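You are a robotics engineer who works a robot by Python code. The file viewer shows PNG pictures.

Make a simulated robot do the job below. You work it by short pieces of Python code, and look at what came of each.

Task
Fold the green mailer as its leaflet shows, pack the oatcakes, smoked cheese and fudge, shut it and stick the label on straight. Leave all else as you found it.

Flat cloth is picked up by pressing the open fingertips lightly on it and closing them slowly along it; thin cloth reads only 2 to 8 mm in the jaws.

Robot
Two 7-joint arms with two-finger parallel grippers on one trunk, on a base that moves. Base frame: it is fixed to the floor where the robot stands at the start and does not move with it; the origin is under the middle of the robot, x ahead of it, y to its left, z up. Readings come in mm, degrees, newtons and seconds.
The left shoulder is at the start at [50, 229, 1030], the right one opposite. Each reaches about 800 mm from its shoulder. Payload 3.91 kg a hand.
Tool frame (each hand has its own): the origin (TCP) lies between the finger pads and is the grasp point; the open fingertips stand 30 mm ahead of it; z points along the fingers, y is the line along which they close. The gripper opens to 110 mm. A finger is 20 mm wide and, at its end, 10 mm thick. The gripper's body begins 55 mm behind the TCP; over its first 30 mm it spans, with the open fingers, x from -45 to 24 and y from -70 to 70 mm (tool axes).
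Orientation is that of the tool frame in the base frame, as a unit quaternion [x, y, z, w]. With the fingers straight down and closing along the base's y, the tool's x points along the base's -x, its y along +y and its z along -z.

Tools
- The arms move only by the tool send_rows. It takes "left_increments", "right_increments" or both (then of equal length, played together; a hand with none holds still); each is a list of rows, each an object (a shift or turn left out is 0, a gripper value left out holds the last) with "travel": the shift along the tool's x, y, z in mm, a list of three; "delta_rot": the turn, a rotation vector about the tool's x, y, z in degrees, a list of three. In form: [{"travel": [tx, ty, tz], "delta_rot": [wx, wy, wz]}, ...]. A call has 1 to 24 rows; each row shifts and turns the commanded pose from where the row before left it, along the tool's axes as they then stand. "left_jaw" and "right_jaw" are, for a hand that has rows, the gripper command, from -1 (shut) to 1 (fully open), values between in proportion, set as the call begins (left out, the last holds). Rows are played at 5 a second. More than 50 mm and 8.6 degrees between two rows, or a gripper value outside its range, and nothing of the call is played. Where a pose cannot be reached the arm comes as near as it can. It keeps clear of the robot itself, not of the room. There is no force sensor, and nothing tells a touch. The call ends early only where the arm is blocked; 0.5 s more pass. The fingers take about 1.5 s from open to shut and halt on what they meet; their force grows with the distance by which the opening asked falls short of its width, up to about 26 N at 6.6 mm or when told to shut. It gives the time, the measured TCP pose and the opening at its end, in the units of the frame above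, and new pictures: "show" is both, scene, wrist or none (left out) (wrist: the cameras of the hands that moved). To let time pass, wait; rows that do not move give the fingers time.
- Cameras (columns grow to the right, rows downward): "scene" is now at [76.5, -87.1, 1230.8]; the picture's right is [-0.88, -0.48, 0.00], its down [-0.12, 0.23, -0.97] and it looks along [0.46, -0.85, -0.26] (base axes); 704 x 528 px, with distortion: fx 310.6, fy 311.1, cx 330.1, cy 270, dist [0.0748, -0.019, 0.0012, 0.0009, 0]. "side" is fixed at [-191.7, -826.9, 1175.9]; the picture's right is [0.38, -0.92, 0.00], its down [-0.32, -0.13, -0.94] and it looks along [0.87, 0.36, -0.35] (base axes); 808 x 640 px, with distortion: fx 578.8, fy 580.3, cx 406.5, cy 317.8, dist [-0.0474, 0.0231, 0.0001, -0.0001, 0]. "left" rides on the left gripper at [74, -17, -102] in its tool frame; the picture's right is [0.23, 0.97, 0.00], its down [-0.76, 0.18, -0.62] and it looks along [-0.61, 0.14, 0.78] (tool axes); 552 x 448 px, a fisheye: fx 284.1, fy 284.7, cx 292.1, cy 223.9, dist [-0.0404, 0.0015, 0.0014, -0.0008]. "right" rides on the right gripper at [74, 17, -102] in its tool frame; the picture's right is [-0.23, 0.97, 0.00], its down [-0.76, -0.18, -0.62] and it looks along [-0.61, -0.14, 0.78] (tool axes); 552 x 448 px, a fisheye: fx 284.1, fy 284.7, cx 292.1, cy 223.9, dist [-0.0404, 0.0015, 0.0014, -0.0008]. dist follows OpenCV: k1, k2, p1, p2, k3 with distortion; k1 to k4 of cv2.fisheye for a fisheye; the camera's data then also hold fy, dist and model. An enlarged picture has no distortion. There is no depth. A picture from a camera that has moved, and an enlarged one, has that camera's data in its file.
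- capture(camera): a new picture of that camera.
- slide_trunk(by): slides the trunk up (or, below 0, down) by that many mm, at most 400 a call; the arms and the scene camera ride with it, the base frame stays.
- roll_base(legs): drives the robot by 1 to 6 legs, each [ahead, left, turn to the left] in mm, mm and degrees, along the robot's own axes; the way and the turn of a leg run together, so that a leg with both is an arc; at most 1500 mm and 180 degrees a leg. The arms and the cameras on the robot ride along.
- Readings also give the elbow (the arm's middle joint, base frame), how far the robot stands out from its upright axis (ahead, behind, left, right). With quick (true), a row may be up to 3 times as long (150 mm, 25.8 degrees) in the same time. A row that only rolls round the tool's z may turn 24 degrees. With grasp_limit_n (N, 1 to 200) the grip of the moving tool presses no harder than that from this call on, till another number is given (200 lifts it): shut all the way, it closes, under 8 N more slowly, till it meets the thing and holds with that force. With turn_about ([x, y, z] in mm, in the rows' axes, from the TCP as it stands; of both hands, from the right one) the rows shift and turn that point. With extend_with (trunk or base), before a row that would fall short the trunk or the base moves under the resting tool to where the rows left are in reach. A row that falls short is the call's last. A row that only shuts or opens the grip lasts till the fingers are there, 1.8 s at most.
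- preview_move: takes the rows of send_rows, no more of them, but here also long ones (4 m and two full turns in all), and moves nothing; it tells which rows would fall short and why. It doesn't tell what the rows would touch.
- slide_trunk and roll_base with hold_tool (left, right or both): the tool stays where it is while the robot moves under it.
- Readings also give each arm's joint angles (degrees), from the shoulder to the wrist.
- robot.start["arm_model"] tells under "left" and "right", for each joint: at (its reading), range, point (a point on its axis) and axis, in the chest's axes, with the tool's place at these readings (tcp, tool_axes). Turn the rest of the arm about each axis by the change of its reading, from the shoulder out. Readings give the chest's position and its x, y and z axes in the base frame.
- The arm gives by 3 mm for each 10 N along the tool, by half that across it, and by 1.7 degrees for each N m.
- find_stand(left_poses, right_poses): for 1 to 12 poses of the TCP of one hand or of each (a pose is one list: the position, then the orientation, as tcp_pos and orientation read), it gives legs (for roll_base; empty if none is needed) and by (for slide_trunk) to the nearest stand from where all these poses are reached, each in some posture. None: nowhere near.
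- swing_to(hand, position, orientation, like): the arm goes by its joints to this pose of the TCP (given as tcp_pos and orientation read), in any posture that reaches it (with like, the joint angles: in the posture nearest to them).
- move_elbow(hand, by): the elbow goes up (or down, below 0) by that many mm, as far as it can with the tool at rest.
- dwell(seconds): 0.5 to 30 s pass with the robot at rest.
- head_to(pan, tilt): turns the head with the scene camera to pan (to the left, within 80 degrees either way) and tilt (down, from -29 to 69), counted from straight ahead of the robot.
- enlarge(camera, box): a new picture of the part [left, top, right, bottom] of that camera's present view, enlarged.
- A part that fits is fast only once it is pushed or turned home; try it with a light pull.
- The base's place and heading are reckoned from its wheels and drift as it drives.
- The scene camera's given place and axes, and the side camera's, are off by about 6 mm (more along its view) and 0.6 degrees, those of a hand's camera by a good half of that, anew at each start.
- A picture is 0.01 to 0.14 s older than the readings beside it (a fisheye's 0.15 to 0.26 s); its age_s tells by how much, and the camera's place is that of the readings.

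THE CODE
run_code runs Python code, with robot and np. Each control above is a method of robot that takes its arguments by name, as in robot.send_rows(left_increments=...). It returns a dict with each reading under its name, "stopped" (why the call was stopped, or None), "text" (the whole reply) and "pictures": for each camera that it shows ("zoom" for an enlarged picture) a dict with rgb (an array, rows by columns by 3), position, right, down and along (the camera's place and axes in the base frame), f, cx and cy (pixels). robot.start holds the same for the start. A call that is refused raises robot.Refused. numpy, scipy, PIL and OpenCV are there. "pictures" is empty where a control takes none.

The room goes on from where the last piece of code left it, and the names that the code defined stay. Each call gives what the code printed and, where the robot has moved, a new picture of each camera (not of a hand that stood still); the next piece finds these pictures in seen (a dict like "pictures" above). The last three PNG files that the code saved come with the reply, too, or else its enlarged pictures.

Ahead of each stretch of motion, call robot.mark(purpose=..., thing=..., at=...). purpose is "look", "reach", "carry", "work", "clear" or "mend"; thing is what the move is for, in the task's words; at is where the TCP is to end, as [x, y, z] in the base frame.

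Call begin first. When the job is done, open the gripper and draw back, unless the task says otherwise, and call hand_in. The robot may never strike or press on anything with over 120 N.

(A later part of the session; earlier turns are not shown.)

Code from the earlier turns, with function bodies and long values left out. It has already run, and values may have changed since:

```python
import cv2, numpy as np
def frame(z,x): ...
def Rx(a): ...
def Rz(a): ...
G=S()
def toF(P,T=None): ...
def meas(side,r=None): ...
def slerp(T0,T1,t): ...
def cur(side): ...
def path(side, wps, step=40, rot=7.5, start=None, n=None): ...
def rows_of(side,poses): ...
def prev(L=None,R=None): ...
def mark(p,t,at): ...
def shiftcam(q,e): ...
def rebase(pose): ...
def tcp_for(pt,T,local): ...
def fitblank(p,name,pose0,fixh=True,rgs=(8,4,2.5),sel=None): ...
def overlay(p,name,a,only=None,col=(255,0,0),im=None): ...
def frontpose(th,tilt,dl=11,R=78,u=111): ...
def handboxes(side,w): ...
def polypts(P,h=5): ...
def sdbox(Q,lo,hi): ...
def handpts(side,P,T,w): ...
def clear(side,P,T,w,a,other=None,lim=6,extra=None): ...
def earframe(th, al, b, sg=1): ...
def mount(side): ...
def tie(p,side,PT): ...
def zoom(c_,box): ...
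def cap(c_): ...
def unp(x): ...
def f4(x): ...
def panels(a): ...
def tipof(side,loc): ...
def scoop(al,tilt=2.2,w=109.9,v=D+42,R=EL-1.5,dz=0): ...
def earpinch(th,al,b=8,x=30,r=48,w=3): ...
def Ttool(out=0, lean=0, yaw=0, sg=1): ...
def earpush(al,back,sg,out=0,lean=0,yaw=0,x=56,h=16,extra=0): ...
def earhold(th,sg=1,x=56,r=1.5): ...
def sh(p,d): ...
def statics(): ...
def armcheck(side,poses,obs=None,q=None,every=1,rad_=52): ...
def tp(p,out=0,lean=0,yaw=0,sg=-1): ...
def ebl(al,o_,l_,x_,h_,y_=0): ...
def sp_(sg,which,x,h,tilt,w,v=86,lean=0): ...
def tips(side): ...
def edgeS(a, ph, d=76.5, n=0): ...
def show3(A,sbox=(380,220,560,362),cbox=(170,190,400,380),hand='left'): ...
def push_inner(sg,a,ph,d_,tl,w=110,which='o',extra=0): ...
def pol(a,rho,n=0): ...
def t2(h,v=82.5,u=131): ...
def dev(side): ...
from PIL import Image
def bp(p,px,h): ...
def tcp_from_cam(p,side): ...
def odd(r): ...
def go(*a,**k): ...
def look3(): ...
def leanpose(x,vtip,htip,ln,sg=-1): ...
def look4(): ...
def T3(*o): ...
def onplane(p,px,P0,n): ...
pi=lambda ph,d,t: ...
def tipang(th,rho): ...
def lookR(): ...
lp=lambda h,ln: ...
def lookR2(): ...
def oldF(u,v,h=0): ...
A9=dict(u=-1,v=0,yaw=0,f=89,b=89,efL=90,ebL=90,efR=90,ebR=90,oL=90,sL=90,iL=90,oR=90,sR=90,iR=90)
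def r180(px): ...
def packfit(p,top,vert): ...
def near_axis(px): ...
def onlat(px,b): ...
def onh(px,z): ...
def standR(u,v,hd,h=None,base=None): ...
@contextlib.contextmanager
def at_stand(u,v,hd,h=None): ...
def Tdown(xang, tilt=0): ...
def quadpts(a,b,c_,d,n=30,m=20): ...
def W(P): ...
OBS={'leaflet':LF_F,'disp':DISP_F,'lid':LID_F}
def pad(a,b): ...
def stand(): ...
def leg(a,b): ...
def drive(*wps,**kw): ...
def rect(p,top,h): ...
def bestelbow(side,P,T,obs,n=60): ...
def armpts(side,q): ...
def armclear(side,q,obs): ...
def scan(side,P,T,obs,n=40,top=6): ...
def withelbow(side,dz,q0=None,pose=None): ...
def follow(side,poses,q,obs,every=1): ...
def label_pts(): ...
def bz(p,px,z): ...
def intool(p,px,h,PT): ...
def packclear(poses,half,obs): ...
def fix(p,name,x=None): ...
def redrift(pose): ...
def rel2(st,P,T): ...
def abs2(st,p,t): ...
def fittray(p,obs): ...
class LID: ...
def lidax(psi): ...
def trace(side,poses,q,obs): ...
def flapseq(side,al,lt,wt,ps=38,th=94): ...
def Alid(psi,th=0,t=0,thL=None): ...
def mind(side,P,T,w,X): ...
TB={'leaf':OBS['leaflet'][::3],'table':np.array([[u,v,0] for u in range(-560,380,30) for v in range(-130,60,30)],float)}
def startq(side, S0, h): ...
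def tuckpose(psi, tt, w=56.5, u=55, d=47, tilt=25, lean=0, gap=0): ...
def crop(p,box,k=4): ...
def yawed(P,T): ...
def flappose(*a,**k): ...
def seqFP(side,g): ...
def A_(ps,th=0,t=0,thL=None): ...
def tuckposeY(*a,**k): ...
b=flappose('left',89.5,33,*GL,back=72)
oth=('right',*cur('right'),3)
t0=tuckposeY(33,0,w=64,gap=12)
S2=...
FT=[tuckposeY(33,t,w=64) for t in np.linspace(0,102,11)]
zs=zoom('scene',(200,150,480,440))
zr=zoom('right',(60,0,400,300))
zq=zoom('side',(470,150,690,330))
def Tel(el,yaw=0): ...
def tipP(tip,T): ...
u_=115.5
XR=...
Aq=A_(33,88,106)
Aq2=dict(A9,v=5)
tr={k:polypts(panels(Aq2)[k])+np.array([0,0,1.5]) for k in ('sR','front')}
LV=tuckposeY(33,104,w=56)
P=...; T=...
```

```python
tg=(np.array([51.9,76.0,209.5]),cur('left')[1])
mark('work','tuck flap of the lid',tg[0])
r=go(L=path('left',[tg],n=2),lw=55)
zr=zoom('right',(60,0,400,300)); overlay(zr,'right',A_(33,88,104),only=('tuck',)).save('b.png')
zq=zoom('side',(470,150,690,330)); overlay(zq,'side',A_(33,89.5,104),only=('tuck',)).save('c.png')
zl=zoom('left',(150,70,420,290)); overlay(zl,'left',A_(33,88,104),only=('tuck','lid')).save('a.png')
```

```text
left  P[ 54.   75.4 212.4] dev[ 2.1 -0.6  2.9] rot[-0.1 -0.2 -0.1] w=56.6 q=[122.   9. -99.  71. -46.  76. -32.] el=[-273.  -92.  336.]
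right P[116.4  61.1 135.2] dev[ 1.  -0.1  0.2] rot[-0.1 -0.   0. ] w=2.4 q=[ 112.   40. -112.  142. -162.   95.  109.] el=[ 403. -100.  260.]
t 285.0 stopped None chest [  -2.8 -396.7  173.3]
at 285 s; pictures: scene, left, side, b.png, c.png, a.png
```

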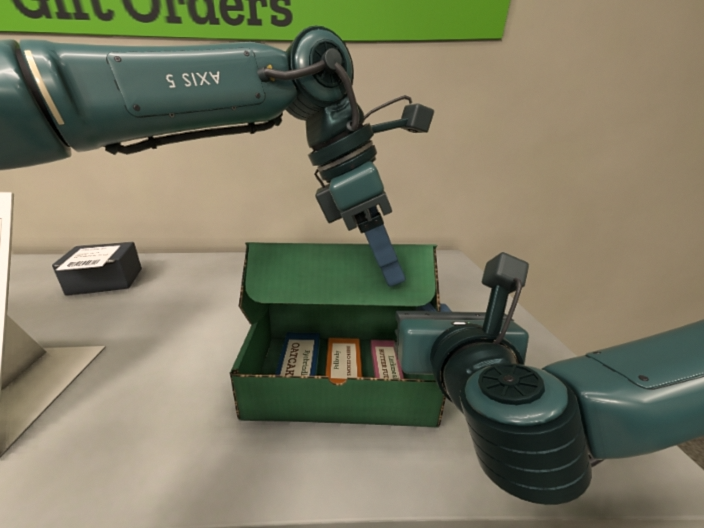

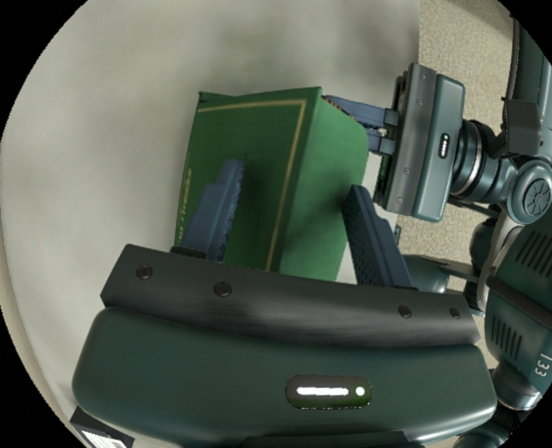

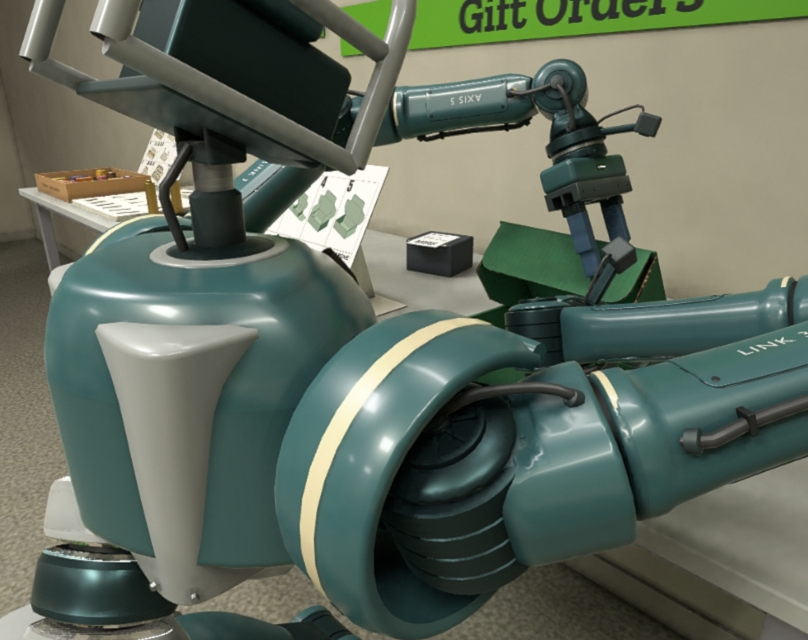

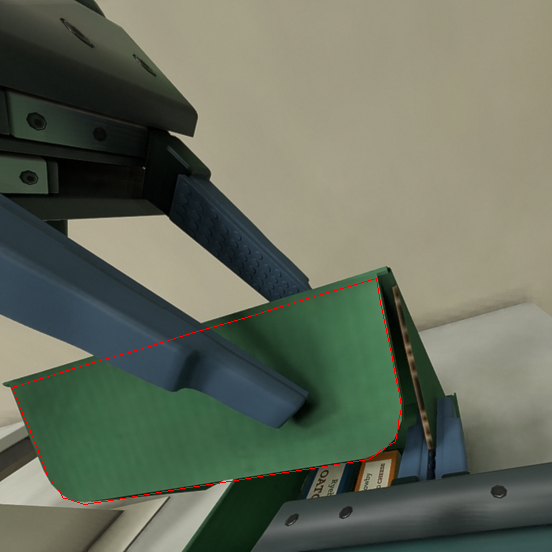

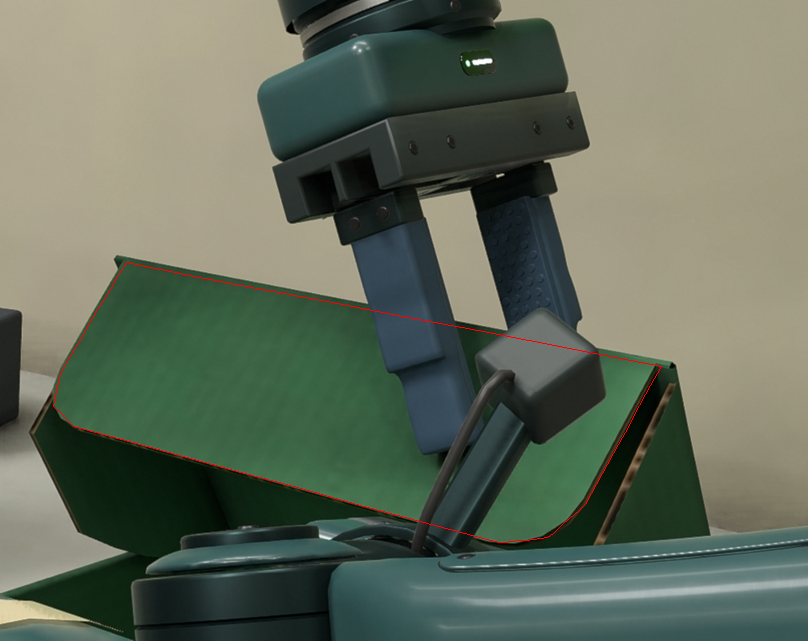

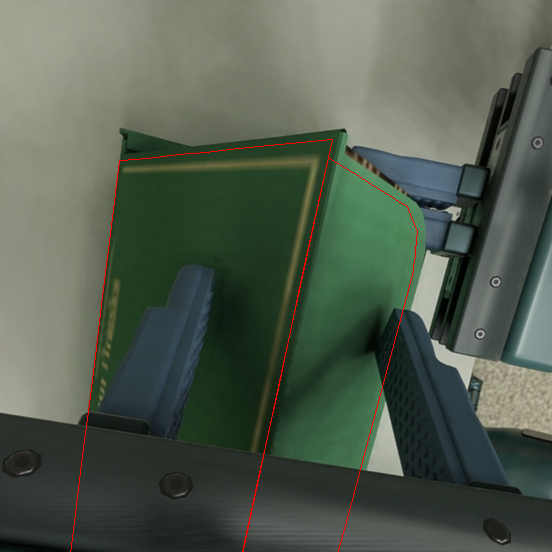

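```python
tg=(np.array([51.9,76.0,208]),cur('left')[1])
r=go(L=path('left',[tg],n=1),lw=50)
mark('clear','dust flap of the lid',XR[-1][0])
r=go(R=[cur('right')]+XR,rw=18)
zs=zoom('scene',(200,190,480,440)); overlay(zs,'scene',A_(33,88,107),only=('tuck','front')).save('a.png')
zr=zoom('right',(60,0,400,300)); overlay(zr,'right',A_(33,88,107),only=('tuck','dR','sR')).save('b.png')
zq=zoom('side',(450,170,710,450)); overlay(zq,'side',A_(33,88,107),only=('tuck','dR','front')).save('c.png')
```

```text
left  P[ 53.2  78.7 211.4] dev[1.3 2.7 3.4] rot[ 0.1 -0.4  0. ] w=48.9 q=[122.  10. -99.  71. -46.  75. -32.] el=[-272.  -92.  334.]
right P[116.7  59.4 135.1] dev[ 1.2 -1.8  0.1] rot[ 0.2 -0.   0.1] w=2.4 q=[ 112.   40. -112.  142. -162.   95.  109.] el=[ 403. -100.  260.]
t 285.3 stopped None chest [  -2.8 -396.4  173.3]
left  P[ 52.4  75.8 211.1] dev[ 0.5 -0.2  3.1] rot[ 0.3 -0.3 -0.1] w=50.8 q=[122.  10. -99.  71. -46.  75. -32.] el=[-274.  -91.  337.]
right P[276.   37.4 176.1] dev[ 0.   0.2 -0.4] rot[-0.1  0.3  0.2] w=18.5 q=[121.  74. -91. 117. -79.  86.  23.] el=[ 512. -237.  229.]
t 288.8 stopped None chest [  -1.  -395.6  173.1]
at 289 s; pictures: scene, right, left, side, a.png, b.png, c.png
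```

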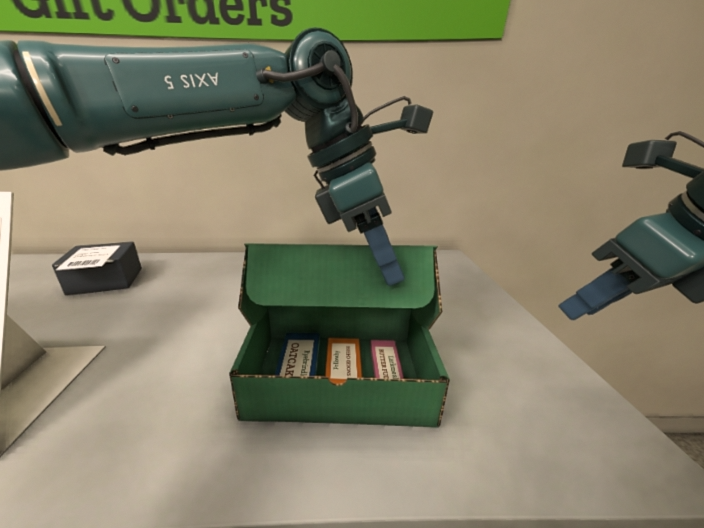

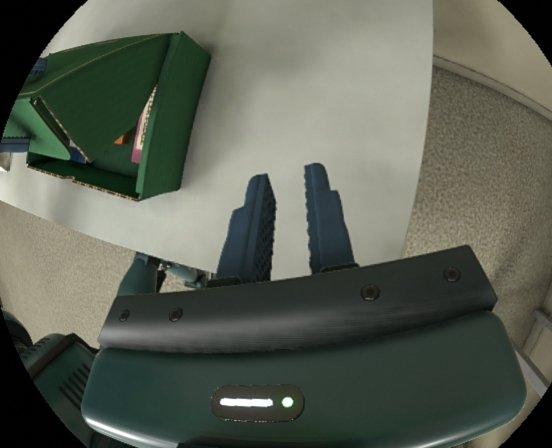

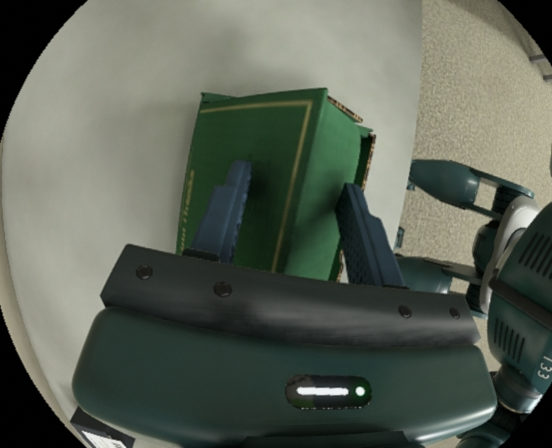

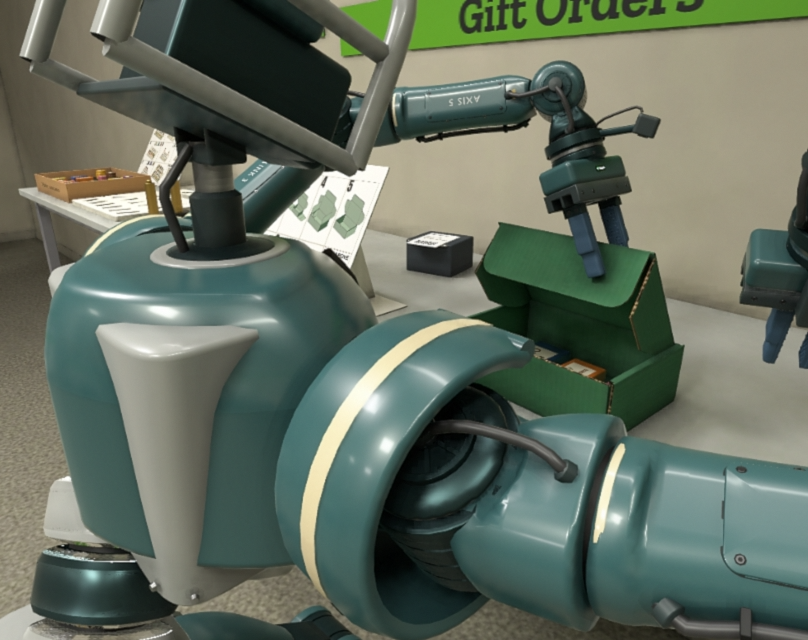

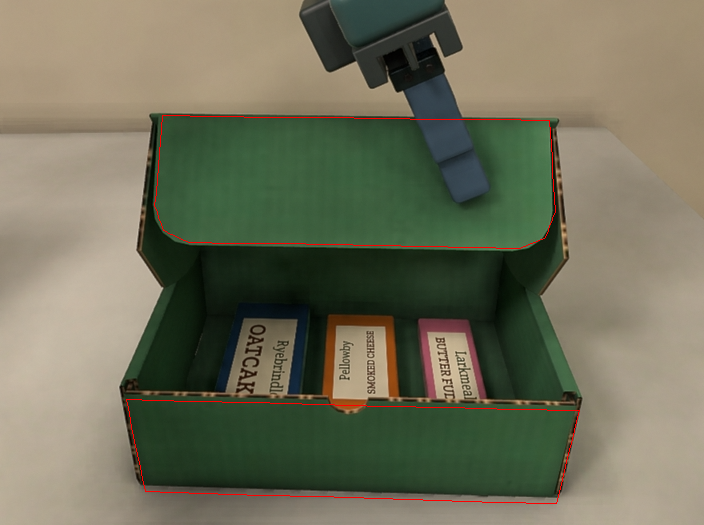

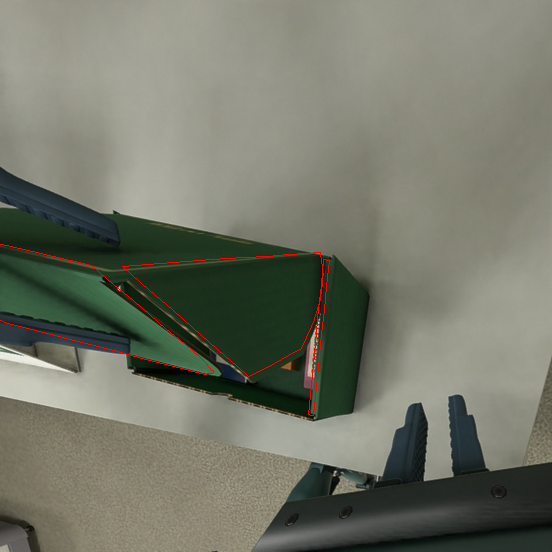

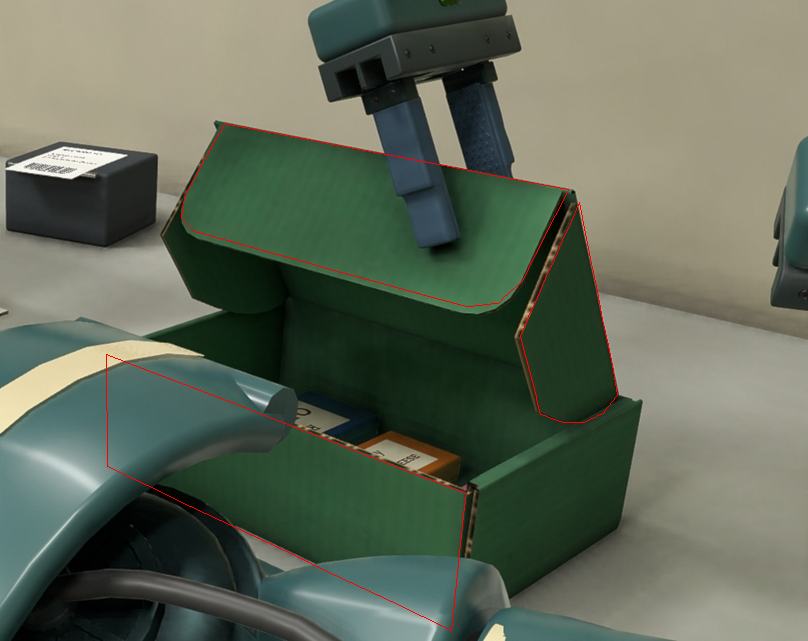

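```python
zr=zoom('right',(0,10,230,220)); R_=fix(zr,'right'); S_=fix(zs,'scene'); Q_=fix(zq,'side')
overlay(zr,'right',A_(34,88,107),only=('tuck',)).point(lambda x:min(255,int(255*(x/255)**0.7))).resize((1104,1104)).save('a.png')
```

```text
at 289 s; pictures: a.png
```

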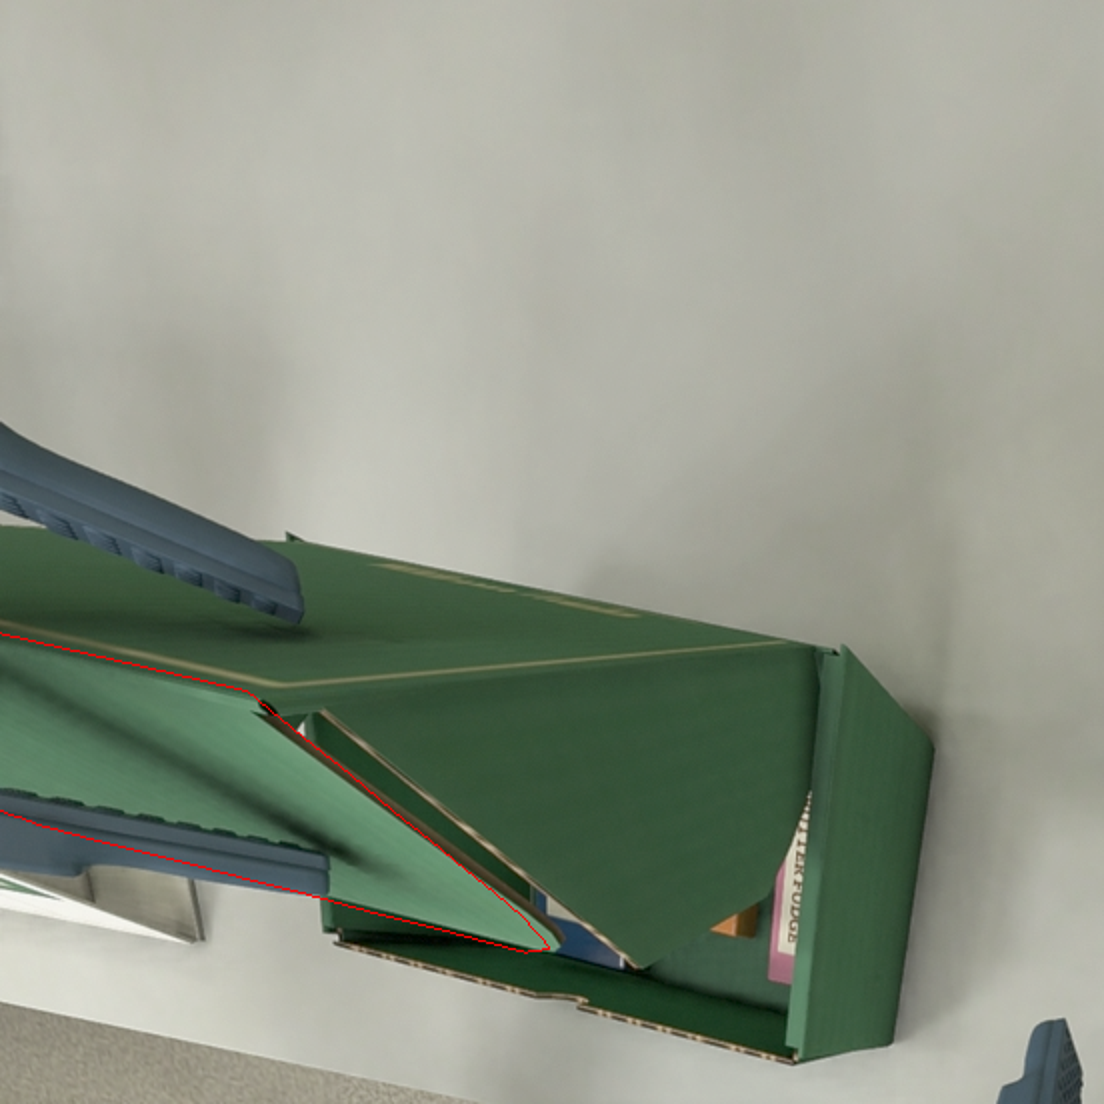

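```python
def onu(p,px,u):
    a=bp(p,px,0).astype(float); c0=toF(np.array(p['position'])); t=(u-c0[0])/(a[0]-c0[0]); return np.round(c0+t*(a-c0),1)
pts={'crease':((268,708),114.5),'side0':((258,714),110),'side50':((470,862),110),'tip':((530,950),90),'tipfar':((0,812),0),'front':((793,1060),124.5),'hinge':((815,646),115),'spineB':((843,646),126.5),'baseF':((893,1043),126.5),'baseB':((934,748),126.5)}
for k,(px,u) in pts.items(): print(k,onu(R_,(px[0]/2,px[1]/2),u))
print('crease R',T3((S_,558,121),(R_,134,354),(Q_,574,193)))
print('front R',T3((S_,579,402),(R_,396.5,530),(Q_,473,487)))
print('front L',T3((S_,127,394),(R_,169,471)))
```

```text
crease [114.5  76.3 212.1]
side0 [110.  75. 211.]
side50 [110.   56.7 181.9]
tip [ 90.   33.7 154.9]
tipfar [  0.   41.7 194.3]
front [124.5  -0.2  80.9]
hinge [115.  164.9  79.7]
spineB [126.5 166.8  79.7]
baseF [126.5   2.4  -2.7]
baseB [126.5 166.2  -0.6]
crease R (array([113.9,  77. , 213. ]), [1.4, 1.2, 0.3])
front R (array([123.8,   0.4,  82.1]), [0.8, 1.4, 0.8])
front L (array([-121.7,   -1.3,   78.9]), [2.4, 2.4])
at 289 s; pictures: none, as the robot has not moved
```

```python
HG=np.array([0,166.2,80.1])
def about(P,T,d): 
    Rm=Rz(LID.yaw)@Rx(d)@Rz(-LID.yaw); return HG+Rm@(P-HG),Rm@T
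V0=cur('left')
C1=[about(*V0,d) for d in np.linspace(0,35,9)[1:]]
print(C1[-1][0]); t=robot.preview_move(left_increments=rows_of('left',C1))['text']; print(t)
if 'every row' in t:
    mark('work','lid',C1[-1][0]); r=go(L=C1)
    zr=zoom('right',(0,10,230,220)); overlay(zr,'right',A_(69,88,109),only=('tuck',)).point(lambda x:min(255,int(255*(x/255)**0.7))).resize((1104,1104)).save('a.png')
    zs=zoom('scene',(200,220,480,440)); Image.fromarray(zs['rgb']).save('b.png')
```

```text
[ 52.2   19.   132.98]
every row is in reach
left  P[ 54.   18.6 134.9] dev[ 1.8 -0.4  1.9] rot[ 0.2 -0.3 -0. ] w=51.2 q=[ 141.   12. -119.  116.  -92.   35.   12.] el=[-290. -156.  408.]
right P[275.6  37.5 175.8] dev[-0.3  0.2 -0.7] rot[-0.2  0.  -0.1] w=18.5 q=[121.  74. -91. 117. -79.  86.  23.] el=[ 514. -234.  226.]
t 290.8 stopped None chest [  -1.  -395.6  173.6]
at 291 s; pictures: scene, left, side, a.png, b.png
```

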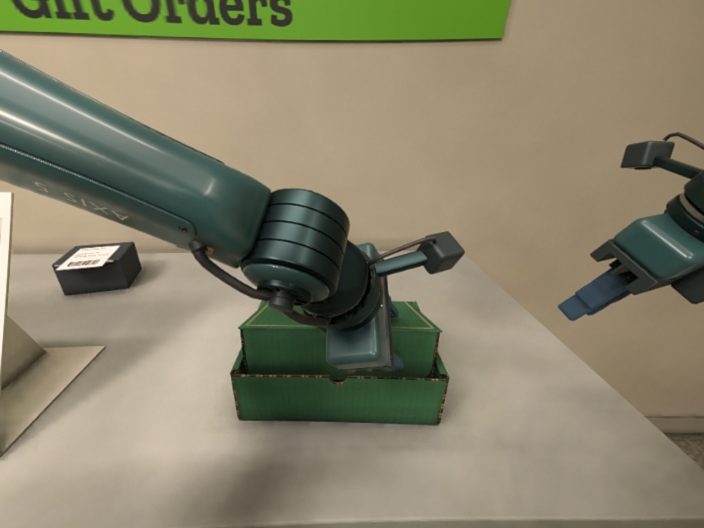

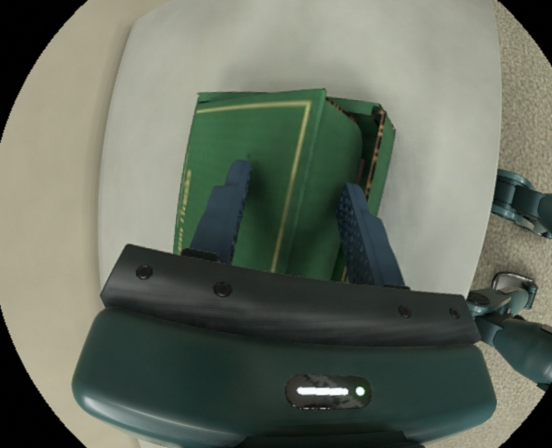

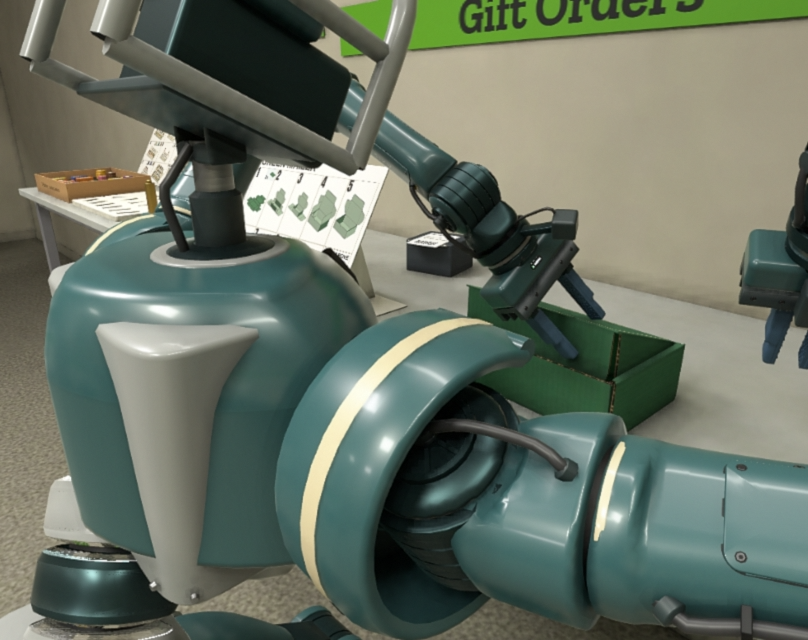

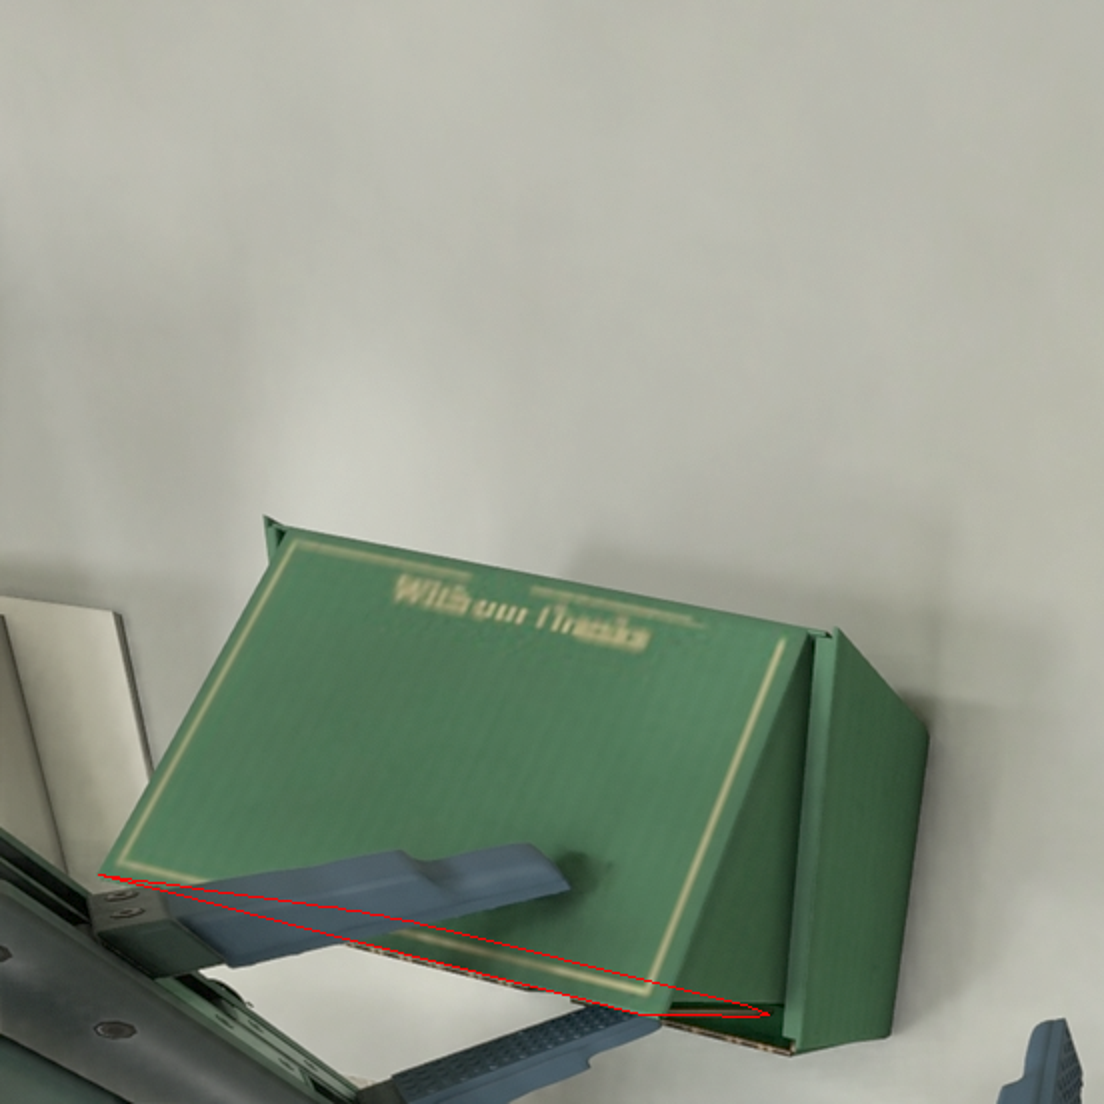

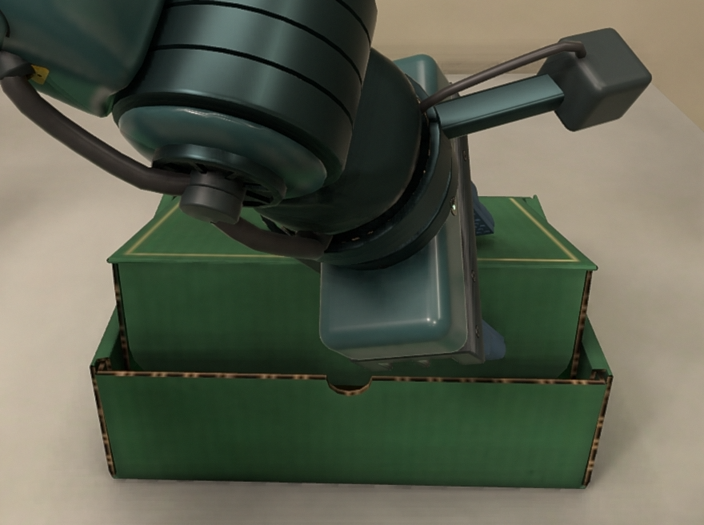

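```python
def backpose(psi,lean,w,l=119,u=55,tilt=25):
    l_,n_=lidax(psi); N=-n_; X=np.array([u,HG[1],HG[2]])+l*l_+1.5*N
    T=Rx(lean)@Tdown(0,-tilt)
    cs=np.array([[x,-y,30.] for x in(-10,10) for y in (w/2,w/2+10)])@T.T
    ref=np.array([-10,-w/2,30])@T.T; lo=cs[np.argmin(cs@N)]
    return yawed(X-ref+N*((ref-lo)@N),T)
P,T=toF(*meas('left')); cb=P+T@np.array([-10,-25.6,30]); l_,n_=lidax(69); print('back corner',cb.round(1),'l',((cb-HG)@l_).round(1),'off',(-(cb-HG)@n_).round(1))
def tuck_on_wall(psi):
    l_,_=lidax(psi); C=HG+160*l_; return np.degrees(np.arccos(np.clip((C[1]-4.5)/72,-1,1)))+90-psi
fw={'fw':polypts(panels(dict(A9,v=5))['front'])}
SQ=[(69.5,28),(71,20),(73,12),(76,4),(80,-3),(84,-8),(88,-8),(91,-8),(92.5,-8)]
C2=[backpose(ps,le,68,u=cb[0]-1.5) for ps,le in SQ]
for (ps,le),(P,T) in zip(SQ,C2):
    tt=tuck_on_wall(ps); a=A_(ps,88,tt); print(ps,le,round(tt),P.round(1),clear('left',P,T,68,a,lim=10,extra=fw))
print(clear('left',*toF(*meas('left')),68,A_(69,88,tuck_on_wall(69)),lim=10,extra=fw))
prev(L=C2)
```

```text
back corner [ 57.5  57.7 124. ] l 117.0 off 2.1
69.5 28 101 [ 53.2  10.8 135. ] f+/front:9 f-/lid:-0
71 20 101 [ 53.2  11.8 138.2] f-/lid:-0
73 12 100 [ 53.2  13.3 140. ] f-/lid:0
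76 4 99 [ 53.2  15.3 139.3] f-/lid:0
80 -3 97 [ 53.1  17.2 135.4] f-/lid:0
84 -8 94 [ 53.1  19.  130.2] f-/lid:0
88 -8 91 [ 53.1  18.3 122.6] f-/lid:0
91 -8 88 [ 53.1  18.1 116.9] f-/lid:0
92.5 -8 86 [ 53.1  18.1 114.1] f-/lid:0
f+/front:4 f-/lid:7 f+/tuck:0 f+/fw:3
every row is in reach
at 291 s; pictures: scene, side
```

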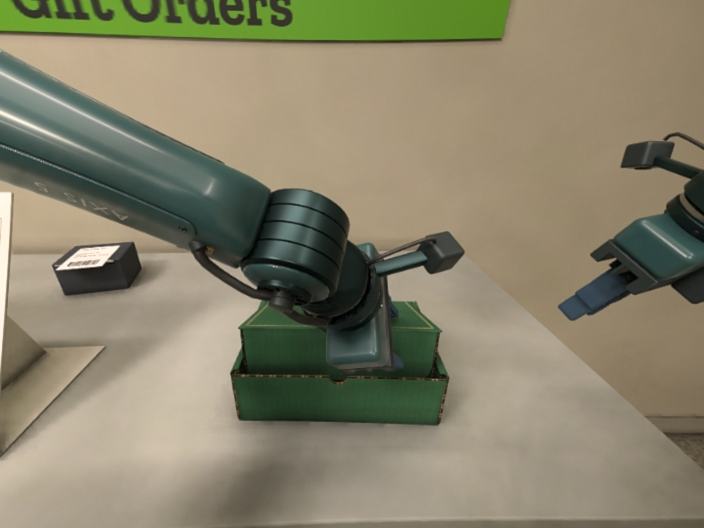

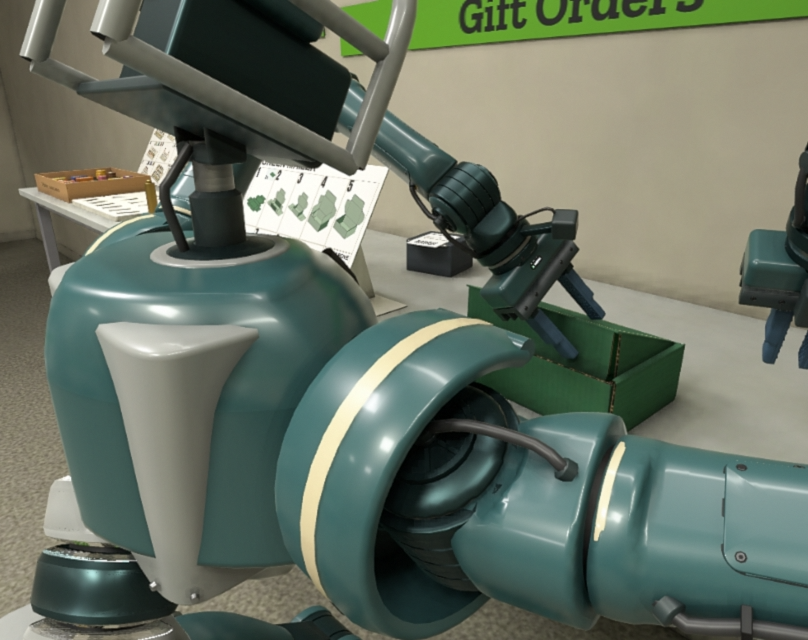

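```python
C2=[backpose(ps,le,63,l=118,u=cb[0]-1.8) for ps,le in [(70,29),(71.5,21),(73.5,13),(76.5,5),(80,-2),(84,-8),(87.5,-8),(90.5,-8),(92.3,-8)]]
mark('work','lid',C2[-1][0]); r=go(L=C2,lw=63)
zr=zoom('right',(0,10,230,220)); Image.fromarray(zr['rgb']).point(lambda x:min(255,int(255*(x/255)**0.7))).resize((1104,1104)).save('a.png')
zs=zoom('scene',(200,260,480,440)); Image.fromarray(zs['rgb']).save('b.png')
```

```text
left  P[ 53.8  21.9 116.4] dev[1.  0.3 2.3] rot[ 0.  -0.4  0.1] w=62.8 q=[ 118.   14. -106.   89.  -44.   63.  -25.] el=[-299.  -83.  313.]
right P[276.5  36.4 176.2] dev[ 0.5 -0.8 -0.3] rot[-0.1 -0.1 -0.1] w=18.5 q=[121.  74. -91. 117. -79.  86.  23.] el=[ 514. -234.  226.]
t 293.0 stopped None chest [  -1.3 -395.6  173.5]
at 293 s; pictures: scene, left, side, a.png, b.png
```

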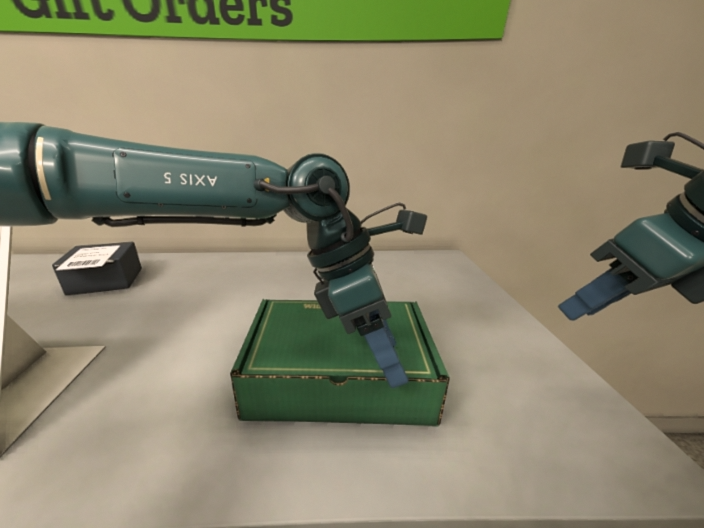

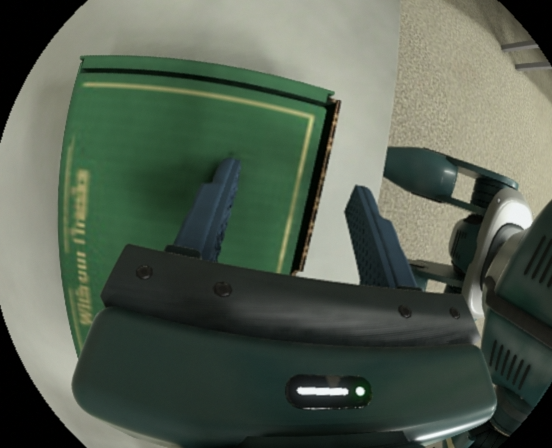

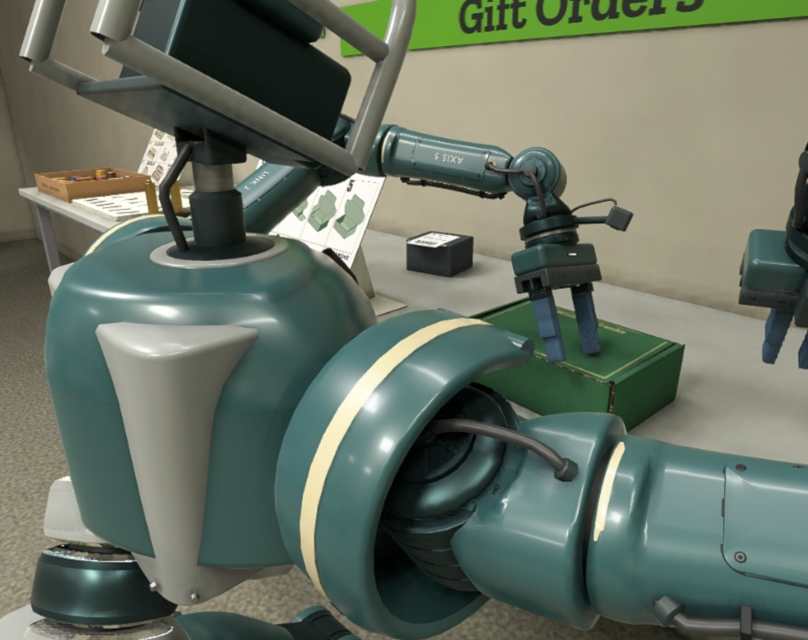

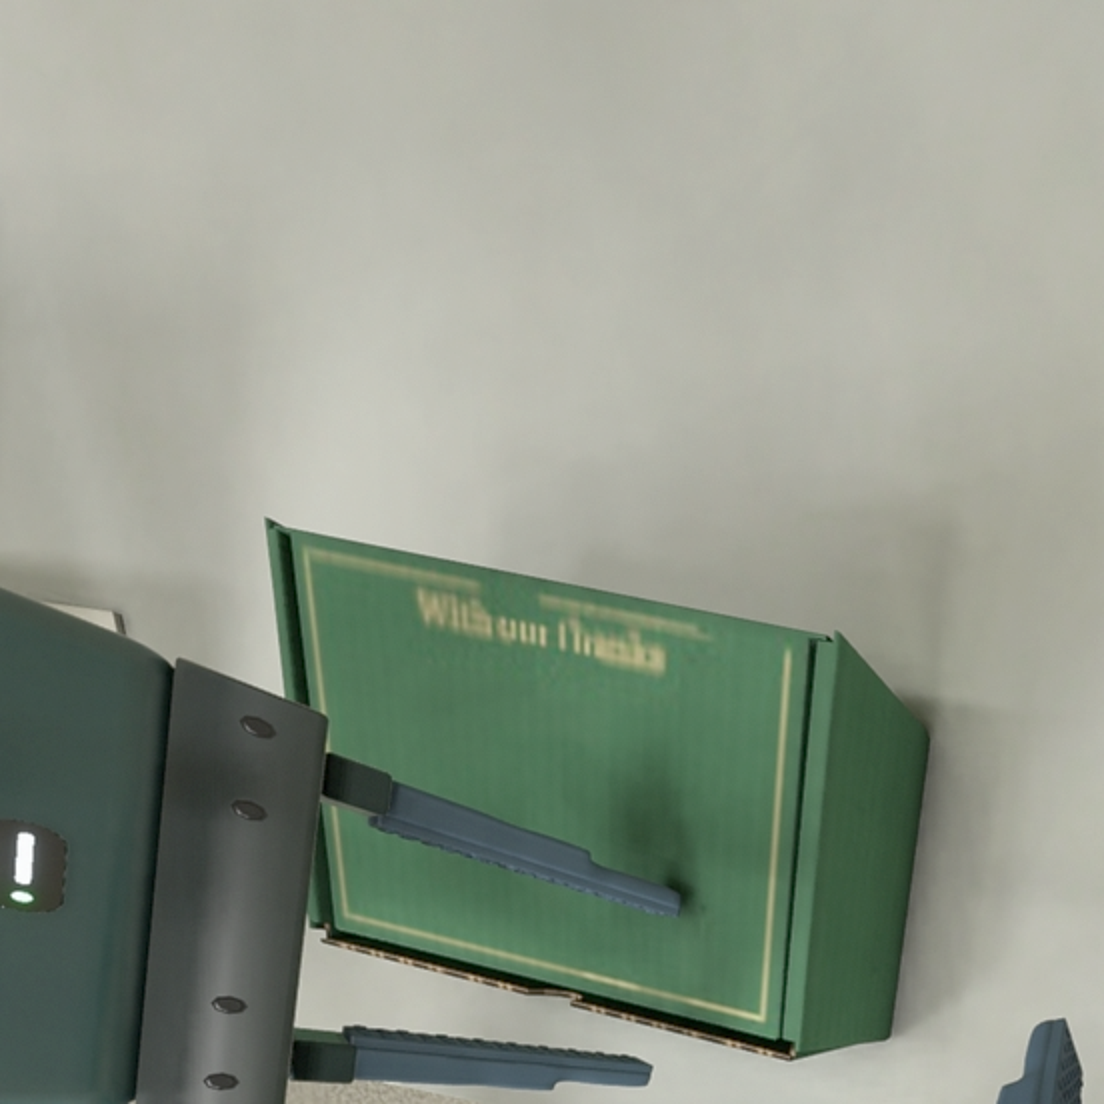

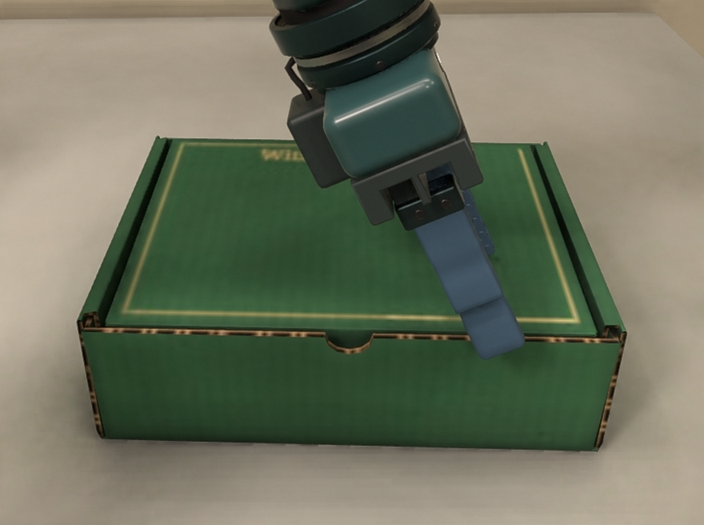

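```python
P,T=cur('left'); tg=(P+np.array([-10,0,45]),T)
mark('clear','lid',tg[0]); r=go(L=path('left',[(P+np.array([0,0,10]),T),tg],step=40))
zr=zoom('right',(0,10,230,220)); Image.fromarray(zr['rgb']).point(lambda x:min(255,int(255*(x/255)**0.7))).resize((1104,1104)).save('a.png')
zs=zoom('scene',(200,260,480,440)); Image.fromarray(zs['rgb']).save('b.png')
zq=zoom('side',(450,250,710,450)); Image.fromarray(zq['rgb']).save('c.png')
```

```text
left  P[ 44.3  21.9 160.6] dev[1.5 0.3 1.5] rot[ 0.1 -0.3  0.3] w=63.1 q=[ 121.   15. -102.   87.  -42.   69.  -26.] el=[-306.  -94.  326.]
right P[276.8  36.7 176. ] dev[ 0.8 -0.5 -0.5] rot[-0.2  0.  -0.1] w=18.5 q=[121.  74. -91. 117. -79.  86.  23.] el=[ 514. -234.  226.]
t 293.8 stopped None chest [  -0.9 -395.3  173.4]
at 294 s; pictures: scene, left, side, a.png, b.png, c.png
```

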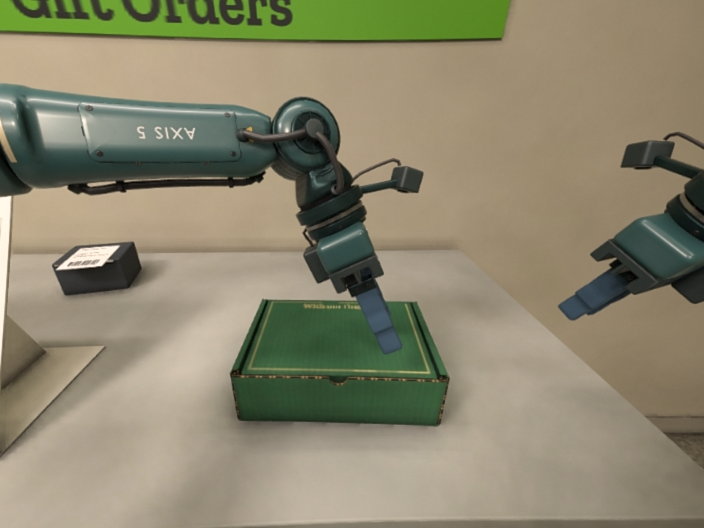

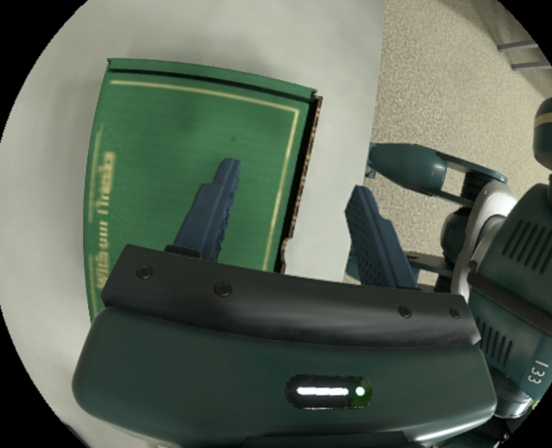

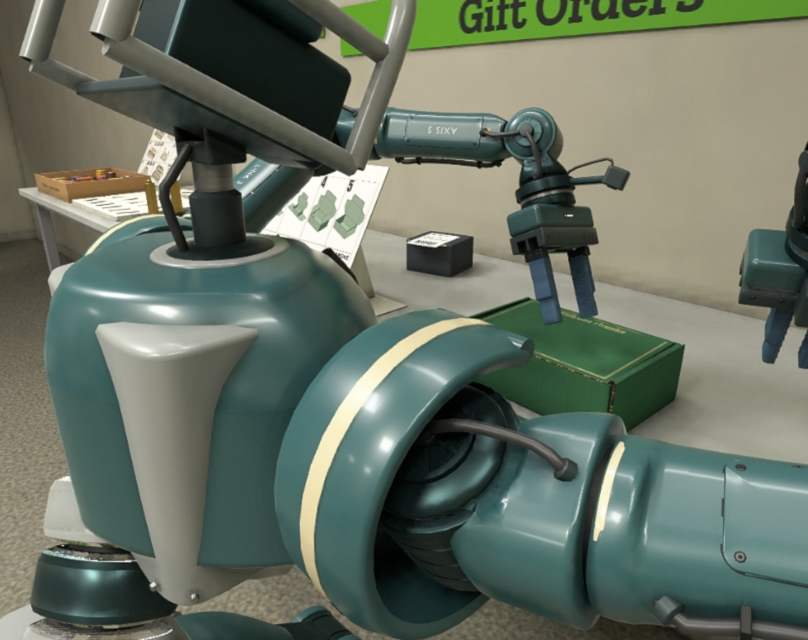

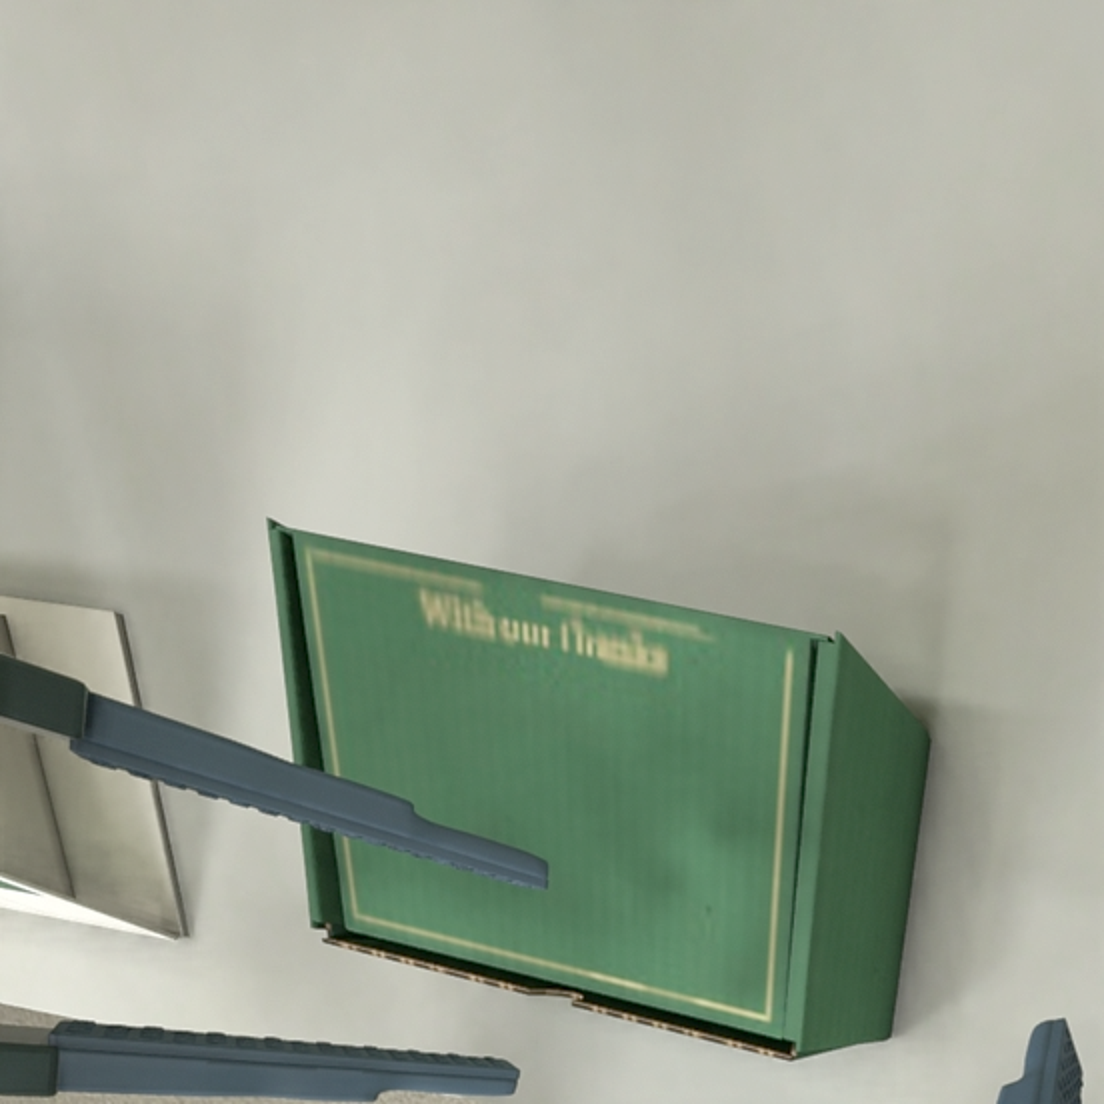

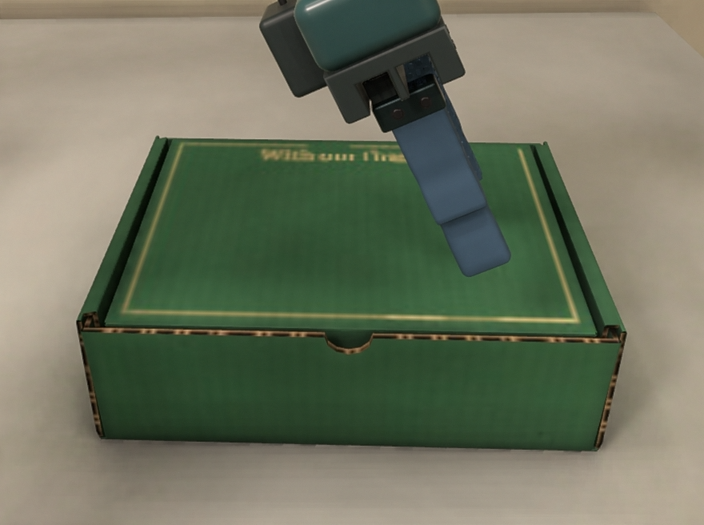

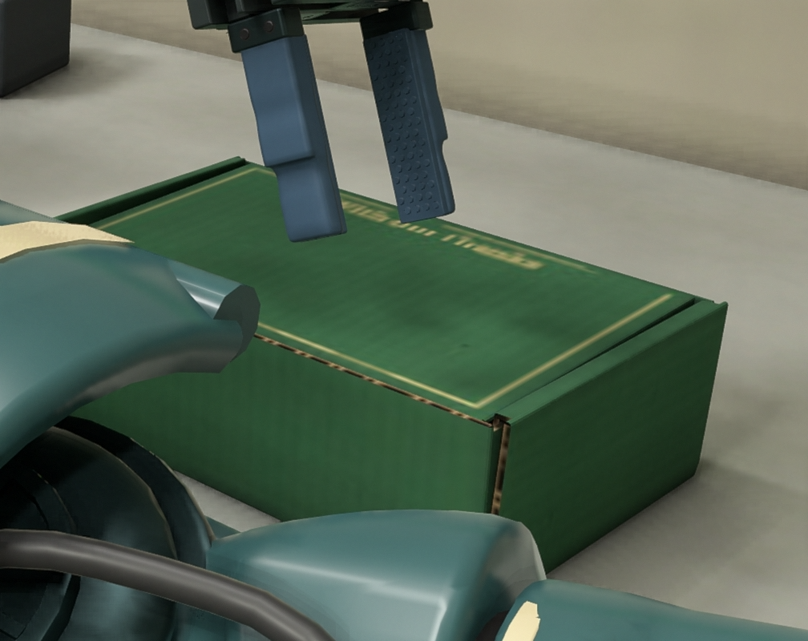

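```python
d1=zoom('scene',(40,225,160,310)); Image.fromarray(d1['rgb']).resize((1408,1050)).save('a.png')
d2=zoom('side',(380,200,515,306)); Image.fromarray(d2['rgb']).resize((1616,1280)).save('b.png')
print(d1['rgb'].shape,d2['rgb'].shape)
print({k:(v.min(0).round(),v.max(0).round()) for k,v in OBS.items()})
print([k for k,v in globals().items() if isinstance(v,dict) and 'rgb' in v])
```

```text
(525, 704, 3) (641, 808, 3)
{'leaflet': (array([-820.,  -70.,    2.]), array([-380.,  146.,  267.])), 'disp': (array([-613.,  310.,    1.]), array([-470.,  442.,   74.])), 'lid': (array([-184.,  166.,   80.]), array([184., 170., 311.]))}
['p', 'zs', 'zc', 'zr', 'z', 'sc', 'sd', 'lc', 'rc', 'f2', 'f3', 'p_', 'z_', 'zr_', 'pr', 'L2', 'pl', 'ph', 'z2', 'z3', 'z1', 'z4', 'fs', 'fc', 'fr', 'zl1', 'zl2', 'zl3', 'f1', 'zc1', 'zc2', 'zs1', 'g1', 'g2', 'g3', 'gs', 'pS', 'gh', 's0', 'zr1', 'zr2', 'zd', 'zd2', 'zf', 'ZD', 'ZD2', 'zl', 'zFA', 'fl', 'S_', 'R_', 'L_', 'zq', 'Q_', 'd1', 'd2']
at 294 s; pictures: a.png, b.png
```

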